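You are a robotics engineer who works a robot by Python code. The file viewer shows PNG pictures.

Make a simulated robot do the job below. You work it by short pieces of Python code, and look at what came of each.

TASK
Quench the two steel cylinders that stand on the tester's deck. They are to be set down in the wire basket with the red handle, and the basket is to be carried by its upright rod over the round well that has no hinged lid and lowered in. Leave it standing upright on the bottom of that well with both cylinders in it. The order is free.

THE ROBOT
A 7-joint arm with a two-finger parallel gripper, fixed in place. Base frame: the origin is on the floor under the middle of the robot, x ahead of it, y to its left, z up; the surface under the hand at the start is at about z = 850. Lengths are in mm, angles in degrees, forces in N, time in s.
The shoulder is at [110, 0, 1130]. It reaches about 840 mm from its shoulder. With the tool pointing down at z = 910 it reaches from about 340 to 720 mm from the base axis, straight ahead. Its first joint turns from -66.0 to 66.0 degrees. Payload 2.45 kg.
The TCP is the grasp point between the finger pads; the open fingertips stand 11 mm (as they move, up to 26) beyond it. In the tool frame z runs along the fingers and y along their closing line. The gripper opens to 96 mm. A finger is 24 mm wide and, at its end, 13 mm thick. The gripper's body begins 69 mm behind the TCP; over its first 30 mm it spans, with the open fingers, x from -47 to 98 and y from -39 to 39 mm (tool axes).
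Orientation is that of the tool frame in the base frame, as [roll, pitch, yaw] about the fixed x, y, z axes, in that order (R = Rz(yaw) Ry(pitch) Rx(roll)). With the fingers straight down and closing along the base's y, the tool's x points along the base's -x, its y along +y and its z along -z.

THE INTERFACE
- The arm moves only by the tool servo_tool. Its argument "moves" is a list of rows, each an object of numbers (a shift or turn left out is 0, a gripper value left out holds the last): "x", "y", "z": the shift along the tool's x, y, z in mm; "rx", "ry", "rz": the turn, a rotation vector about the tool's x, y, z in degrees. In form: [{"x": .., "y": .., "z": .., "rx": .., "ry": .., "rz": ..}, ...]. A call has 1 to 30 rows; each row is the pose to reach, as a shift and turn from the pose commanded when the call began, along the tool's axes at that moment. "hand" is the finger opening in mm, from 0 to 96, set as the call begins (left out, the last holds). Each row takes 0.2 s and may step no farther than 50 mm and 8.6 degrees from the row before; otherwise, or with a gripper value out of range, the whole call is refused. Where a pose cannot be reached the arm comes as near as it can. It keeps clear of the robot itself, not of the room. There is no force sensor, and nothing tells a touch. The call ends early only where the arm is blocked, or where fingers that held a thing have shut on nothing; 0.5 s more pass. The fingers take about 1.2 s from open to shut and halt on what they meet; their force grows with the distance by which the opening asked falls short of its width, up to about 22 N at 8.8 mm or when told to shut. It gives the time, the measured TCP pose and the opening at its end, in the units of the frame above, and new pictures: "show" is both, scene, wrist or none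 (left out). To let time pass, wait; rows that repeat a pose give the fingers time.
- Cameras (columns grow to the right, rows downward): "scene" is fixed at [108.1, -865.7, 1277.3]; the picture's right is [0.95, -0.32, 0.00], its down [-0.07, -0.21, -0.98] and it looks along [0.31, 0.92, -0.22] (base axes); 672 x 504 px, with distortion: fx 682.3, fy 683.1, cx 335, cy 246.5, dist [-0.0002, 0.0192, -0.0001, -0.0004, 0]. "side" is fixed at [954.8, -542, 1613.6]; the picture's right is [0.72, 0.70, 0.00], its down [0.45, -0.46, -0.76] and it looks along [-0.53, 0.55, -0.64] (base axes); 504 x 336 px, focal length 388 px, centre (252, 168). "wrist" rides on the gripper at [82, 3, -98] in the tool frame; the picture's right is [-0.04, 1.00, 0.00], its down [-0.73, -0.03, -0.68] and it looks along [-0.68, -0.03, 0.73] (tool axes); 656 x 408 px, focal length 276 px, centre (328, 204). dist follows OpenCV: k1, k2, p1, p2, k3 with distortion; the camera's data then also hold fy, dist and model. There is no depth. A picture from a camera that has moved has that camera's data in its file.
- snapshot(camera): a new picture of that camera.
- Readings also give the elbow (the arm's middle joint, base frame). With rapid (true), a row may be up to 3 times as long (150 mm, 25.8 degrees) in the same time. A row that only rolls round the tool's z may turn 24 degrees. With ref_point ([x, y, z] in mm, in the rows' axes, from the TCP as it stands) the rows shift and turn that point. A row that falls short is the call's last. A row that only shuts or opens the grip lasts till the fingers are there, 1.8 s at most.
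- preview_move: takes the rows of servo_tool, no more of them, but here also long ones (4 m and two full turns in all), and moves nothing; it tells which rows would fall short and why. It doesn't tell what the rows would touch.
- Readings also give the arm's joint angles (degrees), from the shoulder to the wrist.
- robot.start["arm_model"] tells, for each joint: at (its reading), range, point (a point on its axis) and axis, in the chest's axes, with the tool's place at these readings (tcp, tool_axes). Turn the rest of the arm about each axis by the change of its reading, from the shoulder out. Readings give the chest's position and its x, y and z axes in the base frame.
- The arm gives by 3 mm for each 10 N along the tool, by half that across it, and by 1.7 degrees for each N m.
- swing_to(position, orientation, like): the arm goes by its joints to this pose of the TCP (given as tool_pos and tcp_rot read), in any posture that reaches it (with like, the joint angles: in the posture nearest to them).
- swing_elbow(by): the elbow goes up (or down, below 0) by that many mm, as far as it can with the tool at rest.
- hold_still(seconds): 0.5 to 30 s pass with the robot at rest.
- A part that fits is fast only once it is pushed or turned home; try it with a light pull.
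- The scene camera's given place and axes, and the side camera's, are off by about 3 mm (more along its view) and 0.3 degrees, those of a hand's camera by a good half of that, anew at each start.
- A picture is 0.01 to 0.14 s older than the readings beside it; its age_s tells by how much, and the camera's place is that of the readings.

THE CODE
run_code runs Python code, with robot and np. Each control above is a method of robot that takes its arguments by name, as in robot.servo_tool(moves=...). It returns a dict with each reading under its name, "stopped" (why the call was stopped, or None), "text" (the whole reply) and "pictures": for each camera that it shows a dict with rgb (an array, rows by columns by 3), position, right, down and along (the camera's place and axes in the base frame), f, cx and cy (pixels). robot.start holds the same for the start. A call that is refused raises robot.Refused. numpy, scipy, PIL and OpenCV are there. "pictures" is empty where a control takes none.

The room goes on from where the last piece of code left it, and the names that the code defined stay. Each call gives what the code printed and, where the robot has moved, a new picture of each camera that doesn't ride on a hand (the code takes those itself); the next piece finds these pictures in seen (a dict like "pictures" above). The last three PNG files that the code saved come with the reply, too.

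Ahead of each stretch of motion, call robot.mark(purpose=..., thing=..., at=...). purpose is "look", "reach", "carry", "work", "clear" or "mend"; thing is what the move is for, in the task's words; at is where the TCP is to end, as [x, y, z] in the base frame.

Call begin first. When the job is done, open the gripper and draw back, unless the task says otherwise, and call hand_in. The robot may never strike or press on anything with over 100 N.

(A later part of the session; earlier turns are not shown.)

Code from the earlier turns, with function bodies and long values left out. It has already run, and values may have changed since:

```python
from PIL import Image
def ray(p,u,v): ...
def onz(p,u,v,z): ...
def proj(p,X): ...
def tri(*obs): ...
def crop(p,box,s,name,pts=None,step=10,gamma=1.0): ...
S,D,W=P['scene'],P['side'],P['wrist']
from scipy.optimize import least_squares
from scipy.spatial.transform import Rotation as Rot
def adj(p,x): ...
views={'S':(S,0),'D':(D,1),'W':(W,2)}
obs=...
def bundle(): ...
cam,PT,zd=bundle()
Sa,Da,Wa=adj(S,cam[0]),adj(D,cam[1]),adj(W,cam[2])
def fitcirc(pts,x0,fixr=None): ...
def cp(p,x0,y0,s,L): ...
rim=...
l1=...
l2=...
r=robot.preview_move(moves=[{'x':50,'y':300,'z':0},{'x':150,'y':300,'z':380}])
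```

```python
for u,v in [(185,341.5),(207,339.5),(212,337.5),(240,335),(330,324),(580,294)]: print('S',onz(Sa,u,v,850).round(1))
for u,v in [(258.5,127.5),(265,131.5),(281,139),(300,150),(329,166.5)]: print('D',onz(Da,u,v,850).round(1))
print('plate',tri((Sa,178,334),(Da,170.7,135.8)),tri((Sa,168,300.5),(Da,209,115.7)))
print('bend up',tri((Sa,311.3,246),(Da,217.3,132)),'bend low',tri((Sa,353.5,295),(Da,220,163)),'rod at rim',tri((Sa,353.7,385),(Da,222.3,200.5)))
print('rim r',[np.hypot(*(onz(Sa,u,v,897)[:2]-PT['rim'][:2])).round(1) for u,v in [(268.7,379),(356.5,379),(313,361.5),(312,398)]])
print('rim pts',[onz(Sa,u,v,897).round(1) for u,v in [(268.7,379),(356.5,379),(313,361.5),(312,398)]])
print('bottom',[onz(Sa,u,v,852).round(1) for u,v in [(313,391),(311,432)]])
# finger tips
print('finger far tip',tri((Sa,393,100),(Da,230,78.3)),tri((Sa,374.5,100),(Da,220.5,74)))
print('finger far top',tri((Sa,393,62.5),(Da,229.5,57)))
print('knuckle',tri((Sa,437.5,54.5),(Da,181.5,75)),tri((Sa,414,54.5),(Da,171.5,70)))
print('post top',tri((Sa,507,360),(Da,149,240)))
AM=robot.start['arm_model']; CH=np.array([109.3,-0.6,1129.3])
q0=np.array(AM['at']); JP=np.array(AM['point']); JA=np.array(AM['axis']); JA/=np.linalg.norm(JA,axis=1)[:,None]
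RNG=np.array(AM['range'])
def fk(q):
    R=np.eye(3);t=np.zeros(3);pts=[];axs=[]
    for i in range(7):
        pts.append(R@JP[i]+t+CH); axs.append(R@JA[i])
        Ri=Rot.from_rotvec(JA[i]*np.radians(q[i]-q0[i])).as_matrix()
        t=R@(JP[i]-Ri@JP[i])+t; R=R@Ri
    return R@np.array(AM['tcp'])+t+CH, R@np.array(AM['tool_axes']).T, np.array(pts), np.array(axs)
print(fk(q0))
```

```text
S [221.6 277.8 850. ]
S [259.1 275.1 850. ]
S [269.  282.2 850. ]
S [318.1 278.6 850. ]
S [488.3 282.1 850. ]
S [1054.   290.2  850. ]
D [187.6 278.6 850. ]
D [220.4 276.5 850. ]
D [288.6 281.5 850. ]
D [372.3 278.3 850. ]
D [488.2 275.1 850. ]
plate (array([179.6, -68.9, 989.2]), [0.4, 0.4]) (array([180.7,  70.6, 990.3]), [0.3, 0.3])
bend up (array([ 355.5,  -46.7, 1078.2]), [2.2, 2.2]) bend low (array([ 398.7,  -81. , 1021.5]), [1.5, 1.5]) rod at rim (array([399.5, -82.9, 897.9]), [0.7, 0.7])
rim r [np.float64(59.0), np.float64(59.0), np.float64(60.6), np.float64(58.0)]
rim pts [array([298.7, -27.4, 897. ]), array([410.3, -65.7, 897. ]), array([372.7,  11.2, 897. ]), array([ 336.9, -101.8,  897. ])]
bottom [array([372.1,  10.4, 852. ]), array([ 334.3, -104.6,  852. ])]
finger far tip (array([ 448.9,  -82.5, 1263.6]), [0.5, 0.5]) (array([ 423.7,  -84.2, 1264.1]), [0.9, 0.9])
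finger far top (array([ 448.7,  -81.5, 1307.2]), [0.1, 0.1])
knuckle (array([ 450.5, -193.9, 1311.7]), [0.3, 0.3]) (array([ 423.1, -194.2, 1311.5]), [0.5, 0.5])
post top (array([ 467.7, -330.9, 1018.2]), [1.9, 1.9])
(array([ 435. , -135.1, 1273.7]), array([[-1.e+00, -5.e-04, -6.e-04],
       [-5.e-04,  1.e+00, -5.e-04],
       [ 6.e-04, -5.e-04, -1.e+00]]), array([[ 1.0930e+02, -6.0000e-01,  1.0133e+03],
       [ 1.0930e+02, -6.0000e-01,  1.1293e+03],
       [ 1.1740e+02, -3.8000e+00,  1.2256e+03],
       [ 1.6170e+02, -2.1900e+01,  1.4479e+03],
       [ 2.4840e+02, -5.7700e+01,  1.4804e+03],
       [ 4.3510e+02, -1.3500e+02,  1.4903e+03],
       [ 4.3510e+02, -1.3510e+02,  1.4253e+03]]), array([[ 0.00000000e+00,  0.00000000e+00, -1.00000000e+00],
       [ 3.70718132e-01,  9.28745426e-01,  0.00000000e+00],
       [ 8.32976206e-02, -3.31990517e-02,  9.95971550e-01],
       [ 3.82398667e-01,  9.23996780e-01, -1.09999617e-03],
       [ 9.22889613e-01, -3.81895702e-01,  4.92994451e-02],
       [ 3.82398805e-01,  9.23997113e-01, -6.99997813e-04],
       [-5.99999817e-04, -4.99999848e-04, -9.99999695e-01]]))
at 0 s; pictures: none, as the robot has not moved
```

```python
from scipy.interpolate import CubicSpline, PchipInterpolator
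def RT(th,ph):
    # th: lean from vertical, ph: azimuth toward which the wrist lies; camera on the upper side
    t,p=np.radians([th,ph]); e=np.array([np.cos(p),np.sin(p),0]); up=np.array([0,0,1.])
    z=-np.sin(t)*e-np.cos(t)*up; x=-np.cos(t)*e+np.sin(t)*up
    return np.stack([x,np.cross(z,x),z],1)
def boxpts(lo,hi,d=4):
    g=[np.linspace(a,b,max(2,int(abs(b-a)/d)+2)) for a,b in zip(lo,hi)]
    G=np.stack(np.meshgrid(*g,indexing='ij'),-1)
    m=np.zeros(G.shape[:3],bool); m[[0,-1]]=1; m[:,[0,-1]]=1; m[:,:,[0,-1]]=1
    return G[m]
def tipz(g): return 26-(55.6-np.sqrt(55.6**2-(g/2+12-22)**2))
CAMA=np.array([[-0.04,1,0],[-.73,-.03,-.68],[-.68,-.03,.73]])
def toolpts(g):
    t=tipz(g); o={}
    f=np.r_[boxpts((-12,g/2,t-44),(12,g/2+14,t),3),boxpts((-14.5,g/2+4,t-55),(14.5,g/2+20,t-41),3),boxpts((-12,min(g/2,12),-72),(12,g/2+18,t-55),4)]
    o['fing']=np.r_[f,f*[1,-1,1]]
    o['body']=np.r_[boxpts((-32,-39,-135),(32,39,-74),6),boxpts((-47,-22,-122),(-30,22,-76),5)]
    o['cam']=np.r_[boxpts((-13,-13,-32),(13,13,0))@CAMA+[82,3,-98],boxpts((30,-10,-130),(90,16,-115))]
    return o
def segd(X,a,b):
    a=np.array(a,float);b=np.array(b,float);t=np.clip((X-a)@(b-a)/((b-a)@(b-a)),0,1)
    return np.linalg.norm(X-a-t[:,None]*(b-a),axis=1)
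def boxd(X,lo,hi):
    d=np.maximum(np.array(lo)-X,X-np.array(hi)); return np.linalg.norm(np.maximum(d,0),axis=1)+np.minimum(d.max(1),0)
def cyld(X,c,r,z0,z1):
    d=np.stack([np.hypot(X[:,0]-c[0],X[:,1]-c[1])-r,np.maximum(z0-X[:,2],X[:,2]-z1)],1)
    return np.linalg.norm(np.maximum(d,0),axis=1)+np.minimum(d.max(1),0)
BC=np.array([355.,-46.5]); RO=np.array([399.,-82.])
CYL={'c1':(PT['c1'][:2],850),'c2':(PT['c2'][:2],850)}
def obst(X,skip=()):
    o={}
    o['rod']=np.minimum.reduce([segd(X,[*RO,870],[*RO,1021]),segd(X,[*RO,1021],[*BC,1078]),segd(X,[*BC,1078],[*BC,1180])])-3
    o['handle']=cyld(X,BC,11.5,1180,1268)
    rr=np.hypot(*(X[:,:2]-BC).T); o['rim']=np.hypot(rr-59,np.maximum(X[:,2]-897,0))-2
    o['deck']=X[:,2]-850
    o['wall']=np.minimum.reduce([boxd(X,(186,275,800),(262,360,1700)),boxd(X,(262,280,800),(292,330,1700)),boxd(X,(262,277,800),(1100,330,868)),boxd(X,(262,285,800),(1100,330,1700))])
    o['plate']=boxd(X,(-100,-80,955),(191,80,1020))
    for k,(c,z) in CYL.items(): o[k]=cyld(X,c,12.5,z,z+38)
    return {k:v for k,v in o.items() if k not in skip}
def ik(p,R,q):
    q=np.array(q,float)
    for _ in range(60):
        t,Rt,pts,ax=fk(q)
        e=np.r_[(p-t)/300,Rot.from_matrix(R@Rt.T).as_rotvec()]
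        if np.linalg.norm(e)<1e-4: break
        J=np.r_[np.cross(ax,t-pts).T/300,ax.T]
        dq=J.T@np.linalg.solve(J@J.T+1e-4*np.eye(6),e)
        q=np.clip(q+np.degrees(dq)*min(1,.2/np.abs(dq).max()),RNG[:,0],RNG[:,1])
    return q,np.linalg.norm(e)*300
def clear(p,R,g,q=None,skip=(),held=None):
    out={}
    parts=toolpts(g)
    if held is not None: parts['held']=held
    for n,X in parts.items():
        for k,d in obst(X@R.T+p,skip).items(): out[n+'-'+k]=d.min()
    X=p-np.linspace(150,217,6)[:,None]*R[:,2]
    for k,d in obst(X,skip).items(): out['wrist-'+k]=d.min()-48
    if q is not None:
        pts=fk(q)[2]; X=np.linspace(pts[3],pts[5],25)
        for k,d in obst(X,skip).items(): out['fore-'+k]=d.min()-55
        X=np.linspace(pts[1],pts[3],25)
        for k,d in obst(X,tuple(skip)+('plate',)).items(): out['upper-'+k]=d.min()-55
    return out
def low(c,n=4): return ', '.join(f'{k} {v:.0f}' for k,v in sorted(c.items(),key=lambda kv:kv[1])[:n])
def path(W,vmax=38,wmax=7.8,ein=3,eout=4,vend=None):
    # W rows: x,y,z,lean,azimuth ; smooth curve through them, eased at both ends
    W=np.array(W,float)
    def cost(a,b): return max(np.linalg.norm(a[:3]-b[:3])/vmax,np.degrees(Rot.from_matrix(RT(*a[3:]).T@RT(*b[3:])).magnitude())/wmax)
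    s=np.r_[0,np.cumsum([cost(a,b)**.75 for a,b in zip(W,W[1:])])]
    f=PchipInterpolator(s,W); u=np.linspace(0,s[-1],400); Q=f(u)
    L=np.r_[0,np.cumsum([cost(a,b) for a,b in zip(Q,Q[1:])])]
    for n in range(1,200):
        i=np.arange(n); v=np.minimum(1,np.minimum((i+.6)/ein,(n-i-.5)/eout))
        if v.sum()>=L[-1]: break
    return f(np.interp(np.cumsum(v)/v.sum()*L[-1],L,u))
CMD={'p':np.array(robot.start['tool_pos'],float),'R':Rot.from_euler('xyz',robot.start['tcp_rot'],degrees=True).as_matrix(),'w':np.r_[robot.start['tool_pos'],0,0],'q':np.array(robot.start['joint angles'])}
def rows(Q):
    out=[]
    for w in Q:
        d=CMD['R'].T@(w[:3]-CMD['p']); r=np.degrees(Rot.from_matrix(CMD['R'].T@RT(*w[3:])).as_rotvec())
        out.append(dict(zip(['x','y','z','rx','ry','rz'],map(float,np.r_[d,r].round(3)))))
    return out
def check(Q,g,skip=(),held=None,every=1):
    q=CMD['q']
    for i,w in enumerate(Q):
        q,e=ik(w[:3],RT(*w[3:]),q)
        if i%every==0 or i==len(Q)-1: print(i,w.round(0),q.round(0),round(e,1),low(clear(w[:3],RT(*w[3:]),g,q,skip,held),3))
def go(Q,hand=None):
    kw={} if hand is None else {'hand':hand}
    r=robot.servo_tool(moves=rows(Q),**kw)
    CMD.update(p=np.array(Q[-1][:3]),R=RT(*Q[-1][3:]),w=np.array(Q[-1]),q=np.array(r['joint angles']))
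    Rm=Rot.from_euler('xyz',r['tcp_rot'],degrees=True).as_matrix()
    print(r['text']); print('stopped',r['stopped'],'err',(np.array(r['tool_pos'])-CMD['p']).round(1),np.degrees(Rot.from_matrix(Rm@CMD['R'].T).as_rotvec()).round(2))
    return r
def tcpfor(gp,th,ph,back=0,off=14): return np.r_[np.array(gp,float)-(off+back)*RT(th,ph)[:,2],th,ph]
np.set_printoptions(suppress=True,linewidth=200)
# placement options
for th,ph,dx,dy in [(48,70,-20,-25),(45,60,-25,-18),(45,50,-28,-12),(40,50,-28,-12),(40,60,-3,3),(40,50,0,2),(45,50,-2,0),(45,70,0,-5),(45,90,3,-10),(45,90,8,-14)]:
    w=tcpfor([BC[0]+dx,BC[1]+dy,883],th,ph); q,e=ik(w[:3],RT(th,ph),[-15,40,0,130,0,20,0])
    print(th,ph,dx,dy,q.round(0),round(e,1),low(clear(w[:3],RT(th,ph),33,q,skip=('deck',)),5))
for th,ph in [(45,-40),(45,-50),(45,-60),(45,-70)]:
    w=tcpfor([*PT['c2'][:2],880],th,ph); q,e=ik(w[:3],RT(th,ph),[-30,40,0,130,0,20,0])
    print('c2',th,ph,q.round(0),round(e,1),low(clear(w[:3],RT(th,ph),38,q,skip=('deck','c2','c1')),5))
```

```text
48 70 -20 -25 [-31.  48. -15. 130. -38.  43. -15.] 0.0 fing-rim -2, body-rim 12, cam-rod 16, fing-rod 24, body-rod 37
45 60 -25 -18 [-25.  46. -12. 128. -32.  45. -16.] 0.0 fing-rim -2, body-rim 17, cam-rod 18, fing-rod 29, body-rod 33
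45 50 -28 -12 [-20.  46. -10. 124. -26.  50. -15.] 0.0 fing-rim -2, body-rim 18, cam-rod 18, body-rod 30, fing-rod 31
40 50 -28 -12 [-19.  43. -10. 127. -26.  45. -16.] 0.0 fing-rim -2, cam-rod 18, body-rim 24, body-rod 28, fing-rod 31
40 60 -3 3 [-24.  44. -10. 125. -29.  45. -18.] 0.0 fing-rim 5, cam-rod 11, fing-rod 26, body-rim 38, body-rod 44
40 50 0 2 [-18.  45.  -8. 121. -24.  50. -18.] 0.0 fing-rim 6, cam-rod 9, fing-rod 20, body-rod 35, body-rim 38
45 50 -2 0 [-20.  48.  -8. 118. -24.  54. -17.] 0.0 fing-rim 5, cam-rod 12, fing-rod 20, body-rim 33, body-rod 39
45 70 0 -5 [-30.  46. -13. 127. -36.  45. -17.] 0.0 fing-rim 7, cam-rod 11, fing-rod 18, body-rim 31, body-rod 52
45 90 3 -10 [-43.  46. -21. 136. -52.  32. -13.] 0.0 fing-rim 9, cam-rod 10, fing-rod 11, body-rim 28, fore-wall 62
45 90 8 -14 [-42.  46. -22. 136. -53.  32. -13.] 0.0 fing-rod 4, cam-rod 6, fing-rim 7, body-rim 26, body-rod 58
c2 45 -40 [-11.  48.  14. 122.  44.  43.  22.] 0.0 fing-wall 8, upper-handle 37, cam-wall 38, body-wall 40, fore-handle 49
c2 45 -50 [ -5.  48.  19. 127.  52.  36.  19.] 0.0 fing-wall 10, upper-handle 18, fore-handle 26, cam-wall 41, body-wall 50
c2 45 -60 [  3.  49.  26. 133.  63.  28.  14.] 0.0 upper-handle -7, fore-handle -4, fing-wall 13, fore-rod 34, cam-wall 44
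c2 45 -70 [ 16.  54.  38. 139.  80.  15.  -0.] 0.0 fore-handle -47, upper-handle -42, fore-rod -8, fing-wall 16, upper-rod 33
at 0 s; pictures: none, as the robot has not moved
```

```python
from scipy.optimize import differential_evolution
TP=toolpts(33)
def hullpts(X,n): return X[np.random.RandomState(0).permutation(len(X))[:n]]
FL=np.diag([-1,-1,1.])
def rodd(X): return np.minimum.reduce([segd(X,[*RO,870],[*RO,1021]),segd(X,[*RO,1021],[*BC,1078]),segd(X,[*BC,1078],[*BC,1180])]).min()-3
def rimd(X): return (np.hypot(np.hypot(*(X[:,:2]-BC).T)-59,np.maximum(X[:,2]-897,0))-2).min()
def pl(th,ph,dx,dy,flip=False,dz=0):
    R=RT(th,ph); p=tcpfor([BC[0]+dx,BC[1]+dy,883+dz],th,ph)[:3]
    if flip: R=R@FL
    F=TP['fing']@R.T+p; C=TP['cam']@R.T+p; B=TP['body']@R.T+p
    return rimd(F),rodd(F),rodd(C),rodd(B),rimd(B)
for th in [35,40,45,50]:
  for ph in [35,50,65,80,95]:
    e=np.array([np.cos(np.radians(ph)),np.sin(np.radians(ph))]); n=np.array([-e[1],e[0]])
    best=max(((min(min(pl(th,ph,*(a*e+l*n))),min(pl(th,ph,*((a-29)*e+l*n)))),a,l) for a in range(0,16,2) for l in [0,2,4]))
    _,a,l=best
    print(th,ph,a,l,np.round(pl(th,ph,*(a*e+l*n))),np.round(pl(th,ph,*((a-29)*e+l*n))))
```

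```text
35 35 6 0 [ 7. 15.  7. 18. 44.] [ 7. 15. 15. 12. 32.]
35 50 6 0 [ 7. 19.  7. 31. 44.] [ 7. 17. 13. 15. 32.]
35 65 6 0 [ 7. 22.  8. 44. 44.] [ 7. 15. 11. 19. 32.]
35 80 6 0 [ 7. 22.  7. 56. 44.] [ 7. 13.  7. 27. 32.]
35 95 6 2 [ 5. 28.  7. 67. 44.] [ 6.  9.  5. 38. 32.]
40 35 4 0 [ 5. 15.  8. 22. 40.] [ 5. 15. 10. 12. 25.]
40 50 4 0 [ 5. 20.  8. 36. 40.] [ 5. 17.  8. 16. 25.]
40 65 4 0 [ 5. 21.  8. 49. 40.] [ 5. 15.  7. 23. 25.]
40 80 4 0 [ 5. 21.  9. 61. 40.] [ 5. 13.  6. 33. 25.]
40 95 4 2 [ 4. 26. 11. 72. 40.] [ 4.  9.  5. 43. 25.]
45 35 2 0 [ 4. 15. 10. 27. 36.] [ 4. 15.  8. 12. 18.]
45 50 2 0 [ 4. 20. 13. 41. 36.] [ 4. 17.  9. 18. 18.]
45 65 2 0 [ 4. 21. 16. 54. 36.] [ 4. 15.  8. 28. 18.]
45 80 2 0 [ 4. 20. 18. 67. 36.] [ 4. 14.  7. 38. 18.]
45 95 2 0 [ 4. 24. 20. 78. 36.] [ 4.  7.  5. 49. 18.]
50 35 0 0 [ 2. 15. 19. 32. 32.] [ 2. 15. 10. 12. 12.]
50 50 0 0 [ 2. 20. 24. 46. 32.] [ 2. 17. 10. 21. 12.]
50 65 0 0 [ 2. 21. 27. 59. 32.] [ 2. 15.  9. 32. 12.]
50 80 0 0 [ 2. 19. 30. 72. 32.] [ 2. 14.  9. 43. 12.]
50 95 0 0 [ 2. 22. 32. 83. 32.] [ 2.  7.  9. 54. 12.]
at 0 s; pictures: none, as the robot has not moved
```

```python
TH1,PH1=46,8
pre=tcpfor([*PT['c1'][:2],885],TH1,PH1,back=55)
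Q=path([CMD['w'],[435,40,1225,12,2],[385,165,1060,36,6],pre])
check(Q,50)
print(robot.preview_move(moves=rows(Q)+rows([tcpfor([*PT['c1'][:2],880],TH1,PH1,back=25),tcpfor([*PT['c1'][:2],880],TH1,PH1)]))['text'])
```

```text
0 [ 436. -126. 1276.    0.    0.] [ 21.   5.  -0.  82.  -0.  93. -21.] 0.0 fing-handle 68, body-handle 97, fing-rod 104
1 [ 436. -106. 1274.    1.    0.] [ 19.   4.   1.  83.  -0.  94. -18.] 0.0 fing-handle 60, body-handle 91, fing-rod 97
2 [ 436.  -74. 1269.    3.    0.] [ 16.   4.   4.  85.  -1.  94. -13.] 0.0 fing-handle 56, body-handle 86, fing-rod 91
3 [ 436.  -38. 1259.    5.    1.] [12.  4.  7. 87. -1. 95. -7.] 0.0 fing-handle 57, body-handle 80, fing-rod 86
4 [ 435.   -3. 1246.    8.    1.] [ 9.  5. 10. 88. -1. 95. -1.] 0.0 fing-handle 55, body-handle 74, fing-rod 76
5 [ 435.   31. 1230.   11.    2.] [ 6.  8. 12. 88. -1. 95.  5.] 0.0 fing-handle 64, body-handle 75, fing-rod 77
6 [ 433.   62. 1210.   15.    2.] [ 2. 11. 14. 89. -0. 95. 10.] 0.0 fing-handle 82, body-handle 88, fing-rod 91
7 [ 428.   90. 1185.   19.    3.] [-1. 14. 16. 90.  0. 94. 14.] 0.0 fing-handle 101, body-handle 107, fing-rod 108
8 [ 420.  114. 1158.   23.    4.] [-3. 18. 17. 92.  1. 93. 17.] 0.0 fore-handle 105, fore-wall 110, upper-handle 116
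9 [ 410.  135. 1128.   28.    5.] [-6. 22. 18. 93.  2. 92. 19.] 0.0 fore-wall 87, wrist-wall 94, fore-handle 98
10 [ 399.  152. 1097.   32.    5.] [-8. 27. 19. 95.  3. 89. 21.] 0.0 fore-wall 67, wrist-wall 74, body-wall 85
11 [ 386.  164. 1064.   36.    6.] [-9. 31. 20. 97.  3. 87. 22.] 0.0 fore-wall 53, wrist-wall 60, body-wall 71
12 [ 372.  170. 1030.   39.    7.] [-11.  35.  20.  99.   4.  83.  22.] 0.0 fore-wall 44, wrist-wall 51, body-wall 64
13 [355. 175. 997.  42.   7.] [-12.  39.  20. 102.   4.  79.  23.] 0.0 fore-wall 37, wrist-wall 44, body-wall 57
14 [338. 177. 969.  44.   8.] [-13.  43.  20. 104.   4.  76.  23.] 0.0 fore-wall 33, wrist-wall 40, upper-handle 53
15 [326. 179. 949.  45.   8.] [-13.  46.  20. 105.   4.  73.  23.] 0.0 fore-wall 31, wrist-wall 38, fing-c2 39
16 [318. 179. 937.  46.   8.] [-14.  47.  20. 106.   4.  71.  23.] 0.0 fing-c2 27, fore-wall 30, wrist-wall 37
17 [316. 179. 933.  46.   8.] [-14.  48.  20. 107.   4.  70.  23.] 0.0 fing-c2 23, fore-wall 30, wrist-wall 36
every row is in reach
at 0 s; pictures: scene, side
```

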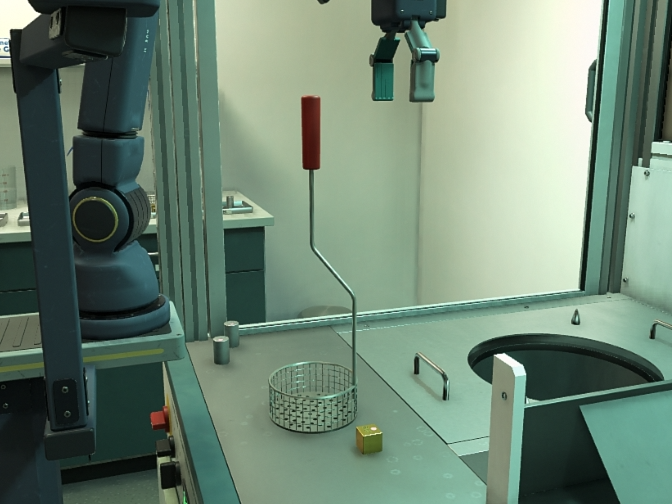

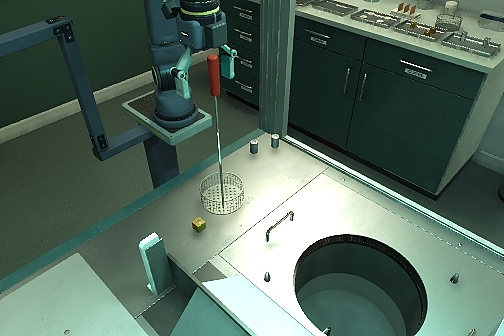

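```python
TH1,PH1=46,5
pre=tcpfor([*PT['c1'][:2],892],TH1,PH1,back=70)
Q=path([CMD['w'],[435,40,1225,12,2],[388,160,1065,35,4],pre])
robot.mark(purpose='reach',thing='steel cylinder',at=[float(v) for v in tcpfor([*PT['c1'][:2],880],TH1,PH1)[:3].round()])
r=go(Q,hand=50)
def snap():
    o={}
    for c in ['scene','side','wrist']: o[c]=robot.snapshot(camera=c)['pictures'][c]
    return o
def save(p,name,s=2): Image.fromarray(p['rgb']).resize((p['rgb'].shape[1]*s,p['rgb'].shape[0]*s),Image.LANCZOS).save(name)
P1=snap(); r1=r
save(P1['wrist'],'a.png'); save(P1['scene'],'b.png'); save(P1['side'],'c.png')
```

```text
t: 4.1
tool_pos: [326.4, 177.1, 950.0]
tcp_rot: [180.0, -45.9, -174.8]
finger_gap: 49.6
joint angles: [-13.4, 45.5, 18.1, 105.7, 5.9, 72.8, 22.1]
elbow: [349.9, 65.1, 1335.2]
joints allow a turn about the tool's z of: [190.0, -260.0]
chest position: [109.3, -0.6, 1129.3]
chest axes: [[1.0, 0.0, 0.0], [0.0, 1.0, 0.0], [0.0, 0.0, 1.0]]
stopped None err [-0.6 -0.1 -0.4] [ 0.01 -0.1   0.2 ]
at 4 s; pictures: scene, side, a.png, b.png, c.png
```

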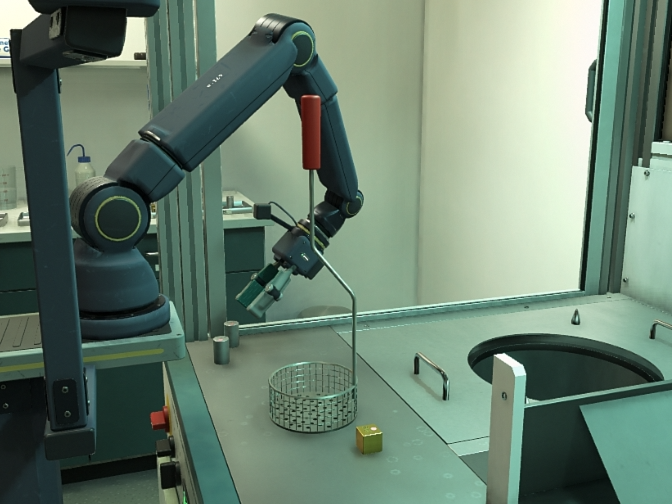

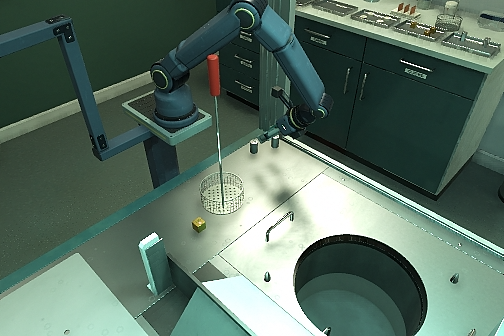

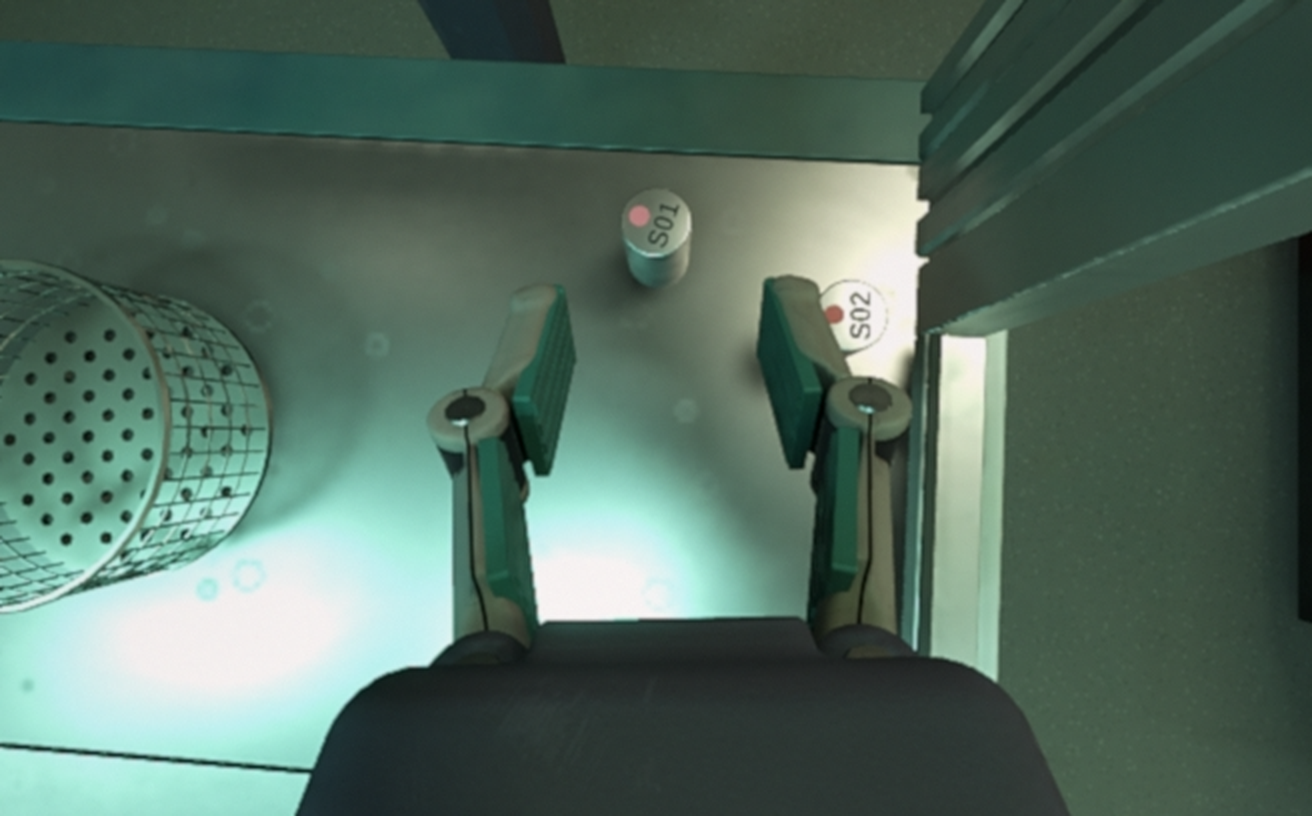

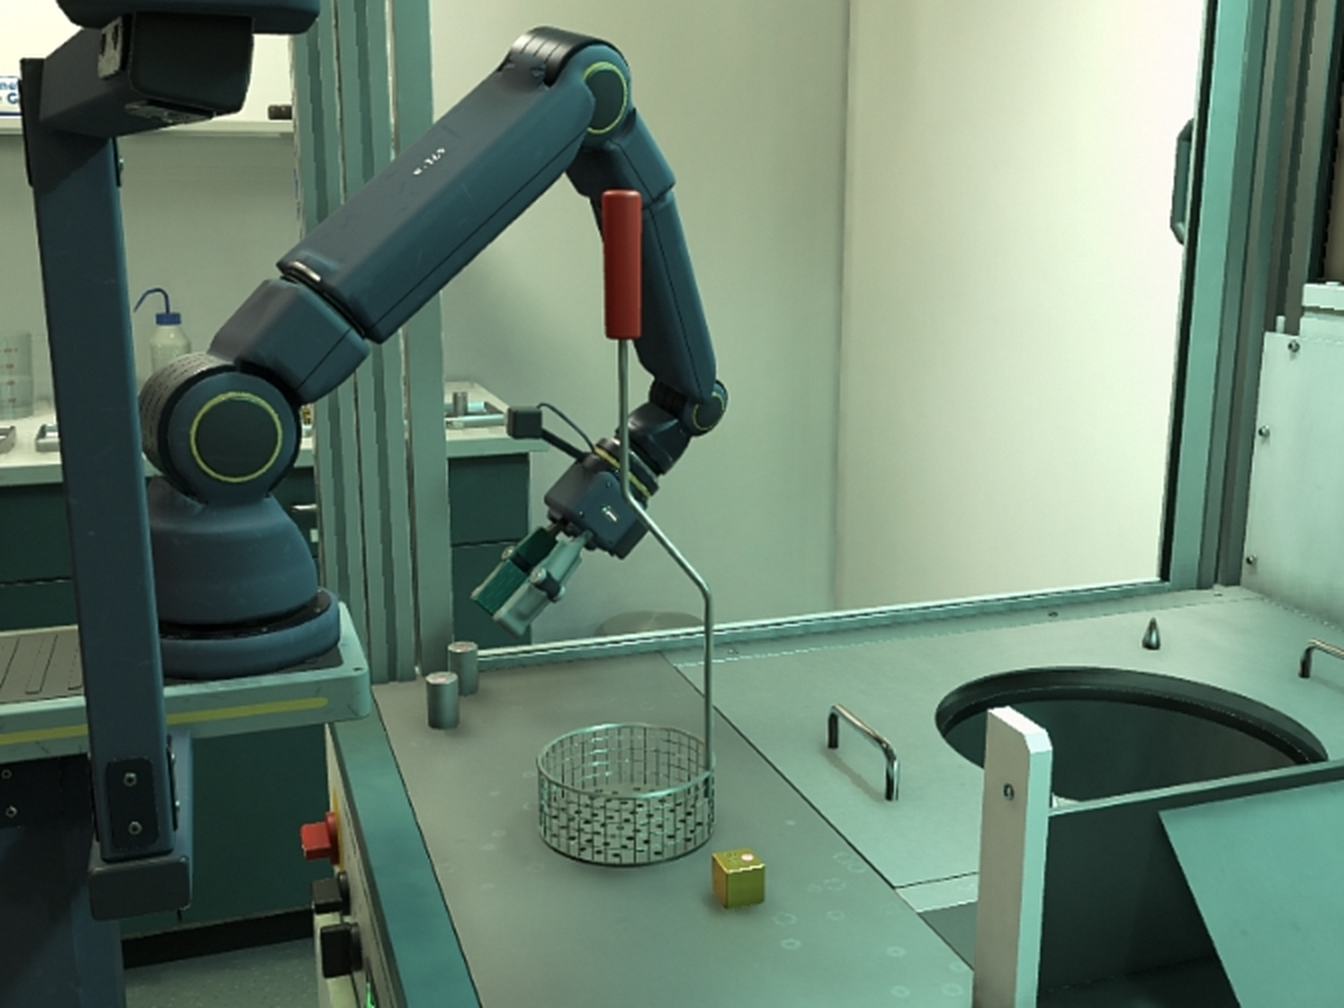

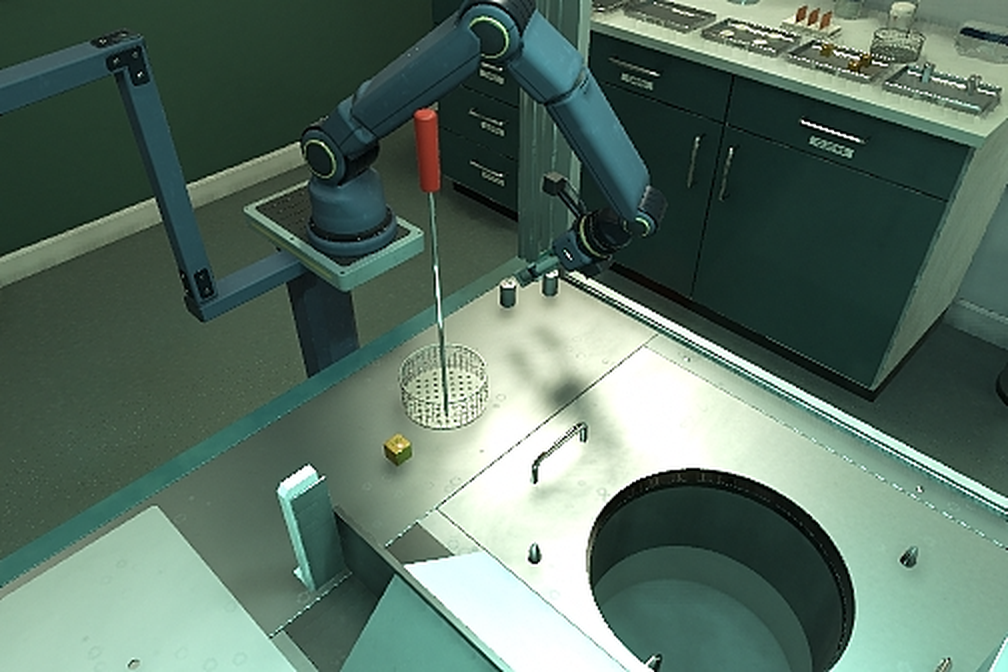

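```python
W1=P1['wrist']; W1a=adj(W1,cam[2])
def circ(c,r,z,n=60):
    a=np.linspace(0,2*np.pi,n,endpoint=False); return np.stack([c[0]+r*np.cos(a),c[1]+r*np.sin(a),np.full(n,z)],1)
pts=np.r_[circ(PT['c1'],12.5,888),circ(PT['c1'],12.5,850),circ(PT['c2'],12.5,888)]
def meas(r): return np.array(r['tool_pos']),Rot.from_euler('xyz',r['tcp_rot'],degrees=True).as_matrix()
pm,Rm=meas(r1)
g=49.6; t=tipz(g); print(t)
fp=np.array([[x,s*g/2,z] for x in(-12,12) for s in(-1,1) for z in(t,t-43)])@Rm.T+pm
crop(W1,(205,80,475,250),5,'a.png',proj(W1a,np.r_[pts,fp]))
crop(W1,(0,115,160,320),5,'b.png',proj(W1a,np.r_[circ(BC,59,897,120),circ(BC,59,852,120)]))
cb=np.array([[x,y,z] for x in(-13,13) for y in(-13,13) for z in(-32,0)])@CAMA+[82,3,-98]
crop(P1['scene'],(225,180,375,330),7,'c.png',proj(Sa,np.r_[cb@Rm.T+pm,fp,[pm]]),gamma=.7)
```

```text
23.994029518221524
at 4 s; pictures: a.png, b.png, c.png
```

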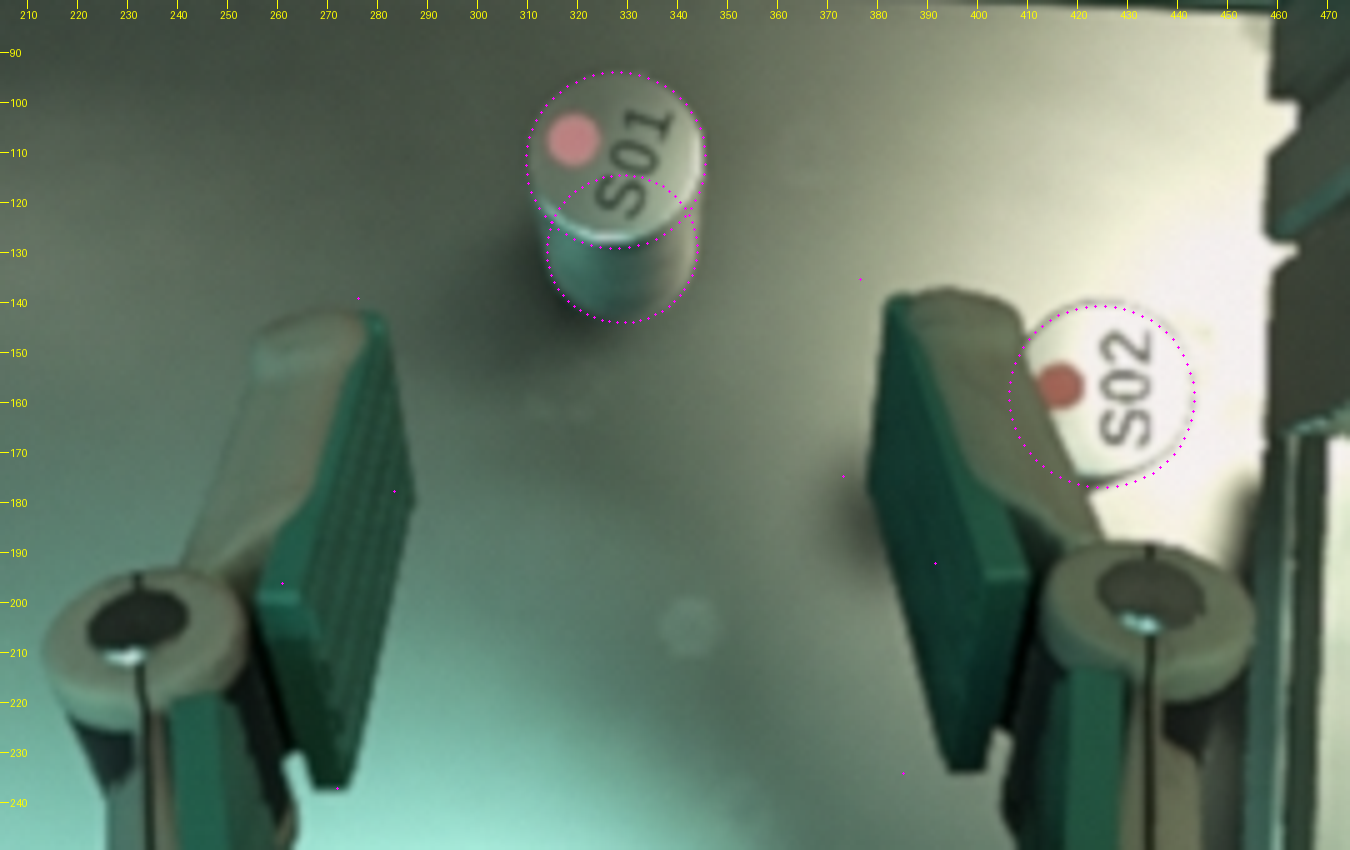

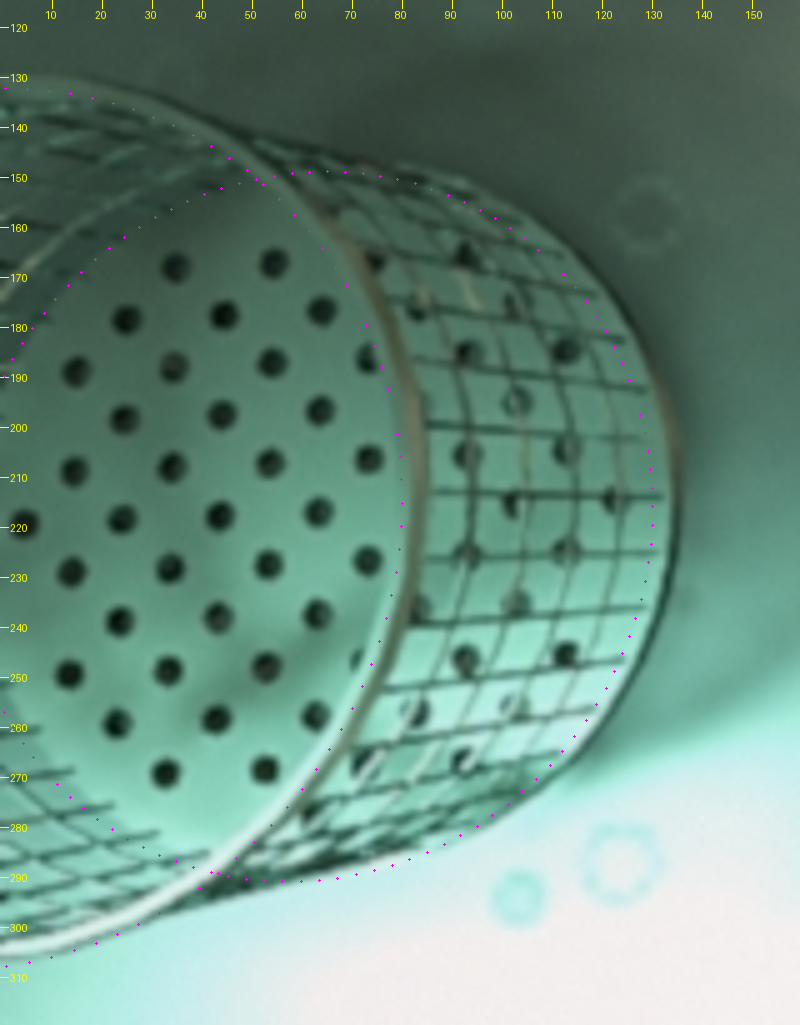

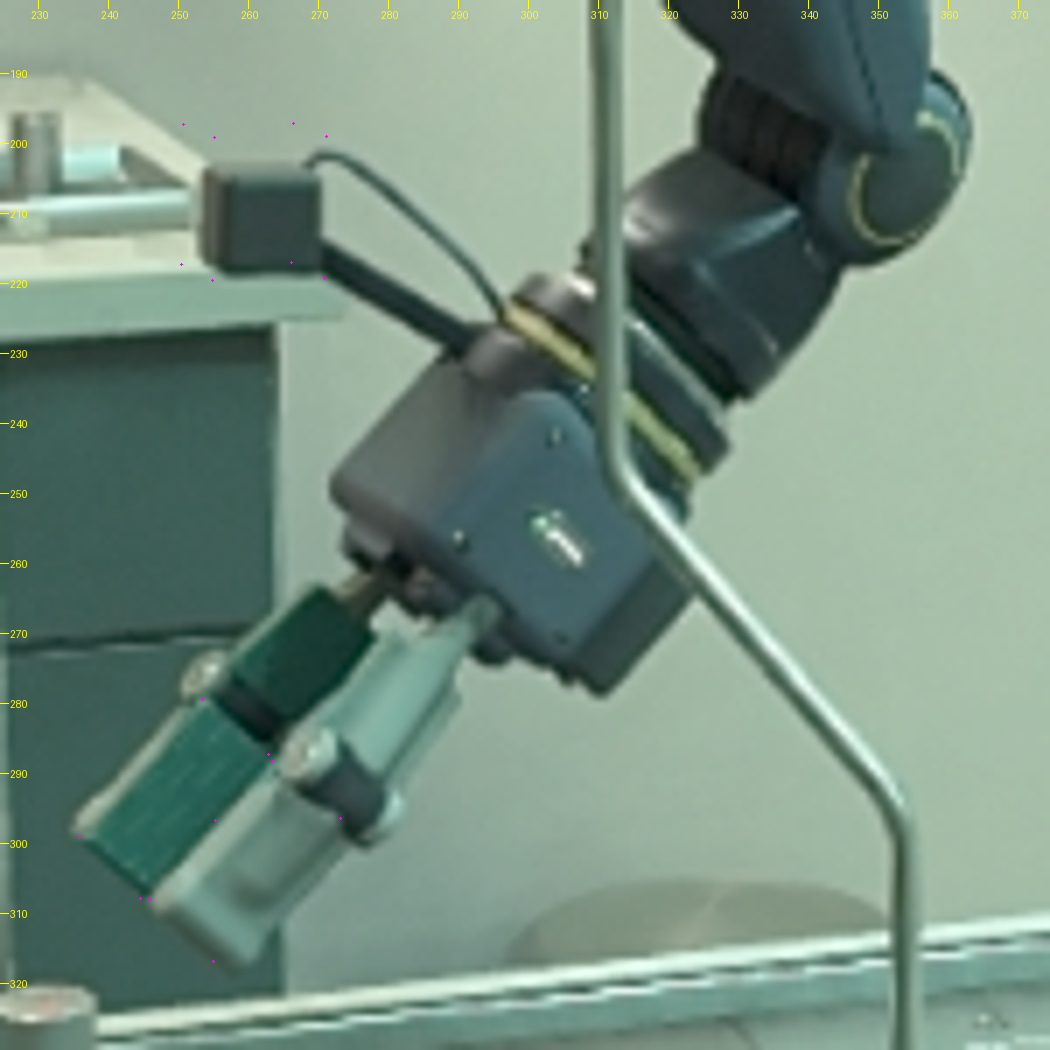

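```python
views['W1']=(W1,2)
obs['c1'][0]['W1']=(327.9,111.2); obs['c2'][0]['W1']=(424.8,157.5)
padobs=[('W1',pm,Rm,49.6,[(1,-1,0,281.5,142.5),(-1,-1,0,287.5,179),(1,-1,1,264,199),(-1,-1,1,274,237),(1,1,0,381.5,139),(-1,1,0,377.7,177),(1,1,1,402,194.5),(-1,1,1,393.5,233.5)]),
        ('S',pm,Rm,49.6,[(1,1,0,236.3,299.3),(-1,1,0,246,308)])]
rimobs=[('W1',u/5-.5,115+v/5-.5) for u,v in [(30,82),(210,132),(350,255),(418,470),(385,660),(270,822),(130,912),(10,948)]]+[('S',268.7,379),('S',356.5,379),('S',313,361.5),('S',312,398),('D',221,172.5),('D',215,201)]
def bundle2():
    names=list(obs); X0=[PT[n] if n in PT else tri(*[(views[k][0],*uv) for k,uv in obs[n][0].items()])[0] for n in names]
    def f(x):
        cam=x[:18].reshape(3,6); zd=x[18]; w,t,b=x[19:22]; bx,by,bz,br=x[22:26]; X=x[26:].reshape(-1,3); r=[]
        r+=list(cam[0]/[3,3,5,.3,.3,.3])+list(cam[1]/[3,3,5,.3,.3,.3])+list(cam[2]/[1.7,1.7,2.5,.17,.17,.17])+[(zd-850)/3,(w-11.5)/1,(t-24)/1.5,(b+19)/3]
        V={k:adj(p,cam[i]) for k,(p,i) in views.items()}
        for n,Xi in zip(names,X):
            for k,uv in obs[n][0].items(): r+=list((proj(V[k],Xi)[0]-uv)/(.5 if len(k)==1 else 1))
            if obs[n][1]: r.append((Xi[2]-zd)/1.)
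        for k,p,R,g,L in padobs:
            for sx,sy,e,u,v in L: r+=list((proj(V[k],p+R@[sx*w,sy*g/2,b if e else t])[0]-(u,v))/1.2)
        for k,u,v in rimobs: r.append((np.hypot(*(onz(V[k],u,v,bz)[:2]-(bx,by)))-br)/(1.5 if len(k)==1 else .8))
        return np.array(r)
    s=least_squares(f,np.r_[np.zeros(18),850,12,24,-19,355,-46,897,59,np.ravel(X0)])
    cam=s.x[:18].reshape(3,6); print(cam.round(2),s.x[18:26].round(1),s.cost)
    out=dict(zip(names,s.x[26:].reshape(-1,3)))
    for n in names[9:]: print(n,out[n].round(1))
    return cam,out,s.x[18:26]
cam,PT,ex=bundle2()
Sa,Da,Wa,W1a=adj(S,cam[0]),adj(D,cam[1]),adj(W,cam[2]),adj(W1,cam[2])
for u,v in [(458.5,95),(457.5,120),(458,140),(458,166),(455.5,200),(450,320)]: print(onz(W1a,u,v,850).round(1))
# finger outline in the tool frame
def intool(p,u,v,x,pm,Rm):
    o,d=ray(p,u,v); o=Rm.T@(o-pm); d=Rm.T@d; return (o+d*(x-o[0])/d[0]).round(1)
for u,v,x in [(254,152,10),(409,148,10),(241,190,10),(424,186,10),(213,211,12),(455,204,12),(232,203,14.5),(434.5,198,14.5)]: print(intool(W1a,u,v,x,pm,Rm))
```

```text
[[-0.87  1.99  0.44 -0.43  0.13  0.11]
 [-0.33  0.17  2.13  0.01 -0.18  0.29]
 [-2.56  0.95  0.48  0.14  0.04 -0.07]] [849.6  11.2  22.2 -19.8 353.4 -46.3 896.1  58.2] 27.755619907822684
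c1 [266.4 169.6 887.7]
c2 [295.4 237.3 887.9]
htop [ 355.1  -46.4 1267.8]
hbot [ 354.4  -46.6 1180. ]
cube [ 390.  -161.7  874.1]
rim [353.5 -48.8 897. ]
[232.5 274.3 850. ]
[253.5 274.2 850. ]
[270.1 275.2 850. ]
[291.6 276.  850. ]
[319.3 275.  850. ]
[414.2 274.2 850. ]
[ 10.  -36.8  15.7]
[10.  36.2 14.6]
[ 10.  -36.5 -12.5]
[ 10.   35.9 -13.5]
[ 12.  -42.9 -26.4]
[ 12.   43.1 -26.4]
[ 14.5 -35.6 -25.2]
[ 14.5  35.6 -25.7]
at 4 s; pictures: none, as the robot has not moved
```

```python
BC=np.array([354.,-46.5]); RO=np.array([398.,-83.])
CYL={'c1':(PT['c1'][:2],850),'c2':(PT['c2'][:2],850)}
def tipz(g): return 25.3-(58-np.sqrt(58**2-(g/2+12-22)**2))
def toolpts(g):
    t=tipz(g); o={}
    a=np.linspace(0,2*np.pi,20)
    kn=np.array([[x,g/2+11+7.5*np.cos(b),t-48+7.5*np.sin(b)] for x in np.linspace(-14,14,9) for b in a])
    f=np.r_[boxpts((-12,g/2,t-44),(12,g/2+13,t),3),kn,boxpts((-12,min(g/2,12),-72),(12,g/2+17,t-53),4)]
    o['fing']=np.r_[f,f*[1,-1,1]]
    o['body']=np.r_[boxpts((-32,-39,-135),(32,39,-74),6),boxpts((-47,-22,-122),(-30,22,-76),5)]
    o['cam']=np.r_[np.r_[boxpts((-12,-12,-26),(12,12,1)),boxpts((-2,8,-31),(2,24,-25))]@CAMA+[81.5,2,-98],boxpts((28,-6,-130),(80,10,-115))]
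    return o
TP=toolpts(32)
def rimd(X): return (np.hypot(np.hypot(*(X[:,:2]-BC).T)-58.3,np.maximum(X[:,2]-896.5,0))-1.5).min()
for th in [36,40,43,46,50]:
  for ph in [45,55,65]:
    e=np.array([np.cos(np.radians(ph)),np.sin(np.radians(ph))])
    print(th,ph,[list(np.round(pl(th,ph,*(a*e))).astype(int).tolist()) for a in (-22,7)])
```

```text
36 45 [[9, 19, 14, 15, 32], [8, 22, 12, 30, 45]]
36 55 [[9, 20, 13, 17, 32], [8, 25, 13, 39, 45]]
36 65 [[9, 18, 13, 22, 32], [8, 24, 12, 47, 45]]
40 45 [[9, 19, 12, 16, 27], [6, 23, 13, 35, 43]]
40 55 [[9, 20, 11, 20, 27], [6, 25, 13, 44, 43]]
40 65 [[9, 19, 11, 26, 27], [6, 24, 14, 53, 43]]
43 45 [[9, 19, 12, 17, 24], [4, 24, 15, 39, 42]]
43 55 [[9, 19, 13, 23, 24], [4, 25, 18, 49, 42]]
43 65 [[9, 19, 12, 30, 24], [4, 24, 19, 57, 42]]
46 45 [[9, 19, 13, 20, 21], [2, 25, 21, 43, 40]]
46 55 [[9, 19, 13, 27, 21], [2, 25, 24, 53, 40]]
46 65 [[9, 20, 13, 34, 21], [2, 24, 26, 62, 40]]
50 45 [[9, 19, 14, 24, 18], [0, 25, 31, 49, 39]]
50 55 [[9, 20, 15, 32, 18], [0, 25, 34, 58, 39]]
50 65 [[9, 20, 15, 40, 18], [0, 24, 37, 67, 39]]
at 4 s; pictures: none, as the robot has not moved
```

```python
TH1,PH1=48,5
g1=tcpfor([266.4,169.8,880],TH1,PH1)
Q=path([CMD['w'],g1],vmax=26,ein=2,eout=3)
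check(Q,50,skip=('c1',))
r=go(Q)
r=go([g1],hand=0); r2=r
P2=snap()
save(P2['wrist'],'a.png'); crop(P2['scene'],(190,280,290,380),10,'b.png',gamma=.8)
```

```text
0 [323. 177. 945.  46.   5.] [-13.  46.  18. 106.   6.  72.  22.] 0.0 fing-c2 36, fore-wall 40, wrist-wall 47
1 [312. 175. 932.  47.   5.] [-14.  47.  18. 108.   6.  69.  22.] 0.0 fing-c2 23, fore-wall 41, upper-handle 48
2 [298. 173. 915.  47.   5.] [-14.  49.  18. 110.   6.  65.  22.] 0.0 fing-c2 16, fing-deck 40, fore-wall 43
3 [286. 172. 901.  48.   5.] [-14.  51.  18. 112.   6.  62.  21.] 0.0 fing-c2 15, fing-deck 26, fore-wall 44
4 [279. 171. 892.  48.   5.] [-15.  52.  18. 113.   6.  61.  21.] 0.0 fing-c2 13, fing-deck 18, fore-wall 45
5 [277. 171. 889.  48.   5.] [-15.  52.  18. 113.   6.  60.  21.] 0.0 fing-c2 11, fing-deck 15, fore-wall 45
t: 5.7
tool_pos: [275.5, 170.3, 888.3]
tcp_rot: [179.8, -48.0, -174.8]
finger_gap: 49.6
joint angles: [-14.8, 52.7, 17.7, 113.4, 6.3, 59.7, 20.9]
elbow: [371.9, 80.6, 1304.4]
joints allow a turn about the tool's z of: [190.0, -260.0]
chest position: [109.3, -0.6, 1129.3]
chest axes: [[1.0, 0.0, 0.0], [0.0, 1.0, 0.0], [0.0, 0.0, 1.0]]
stopped None err [-1.3 -0.4 -1.1] [0.13 0.01 0.05]
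t: 6.8
tool_pos: [276.9, 170.8, 888.3]
tcp_rot: [179.7, -48.1, -174.7]
finger_gap: 24.7
joint angles: [-14.8, 52.5, 17.7, 113.4, 6.3, 59.7, 20.9]
elbow: [371.9, 80.6, 1304.4]
joints allow a turn about the tool's z of: [190.0, -260.0]
chest position: [109.3, -0.6, 1129.3]
chest axes: [[1.0, 0.0, 0.0], [0.0, 1.0, 0.0], [0.0, 0.0, 1.0]]
stopped None err [ 0.1  0.1 -1.1] [0.19 0.12 0.08]
at 7 s; pictures: scene, side, a.png, b.png
```

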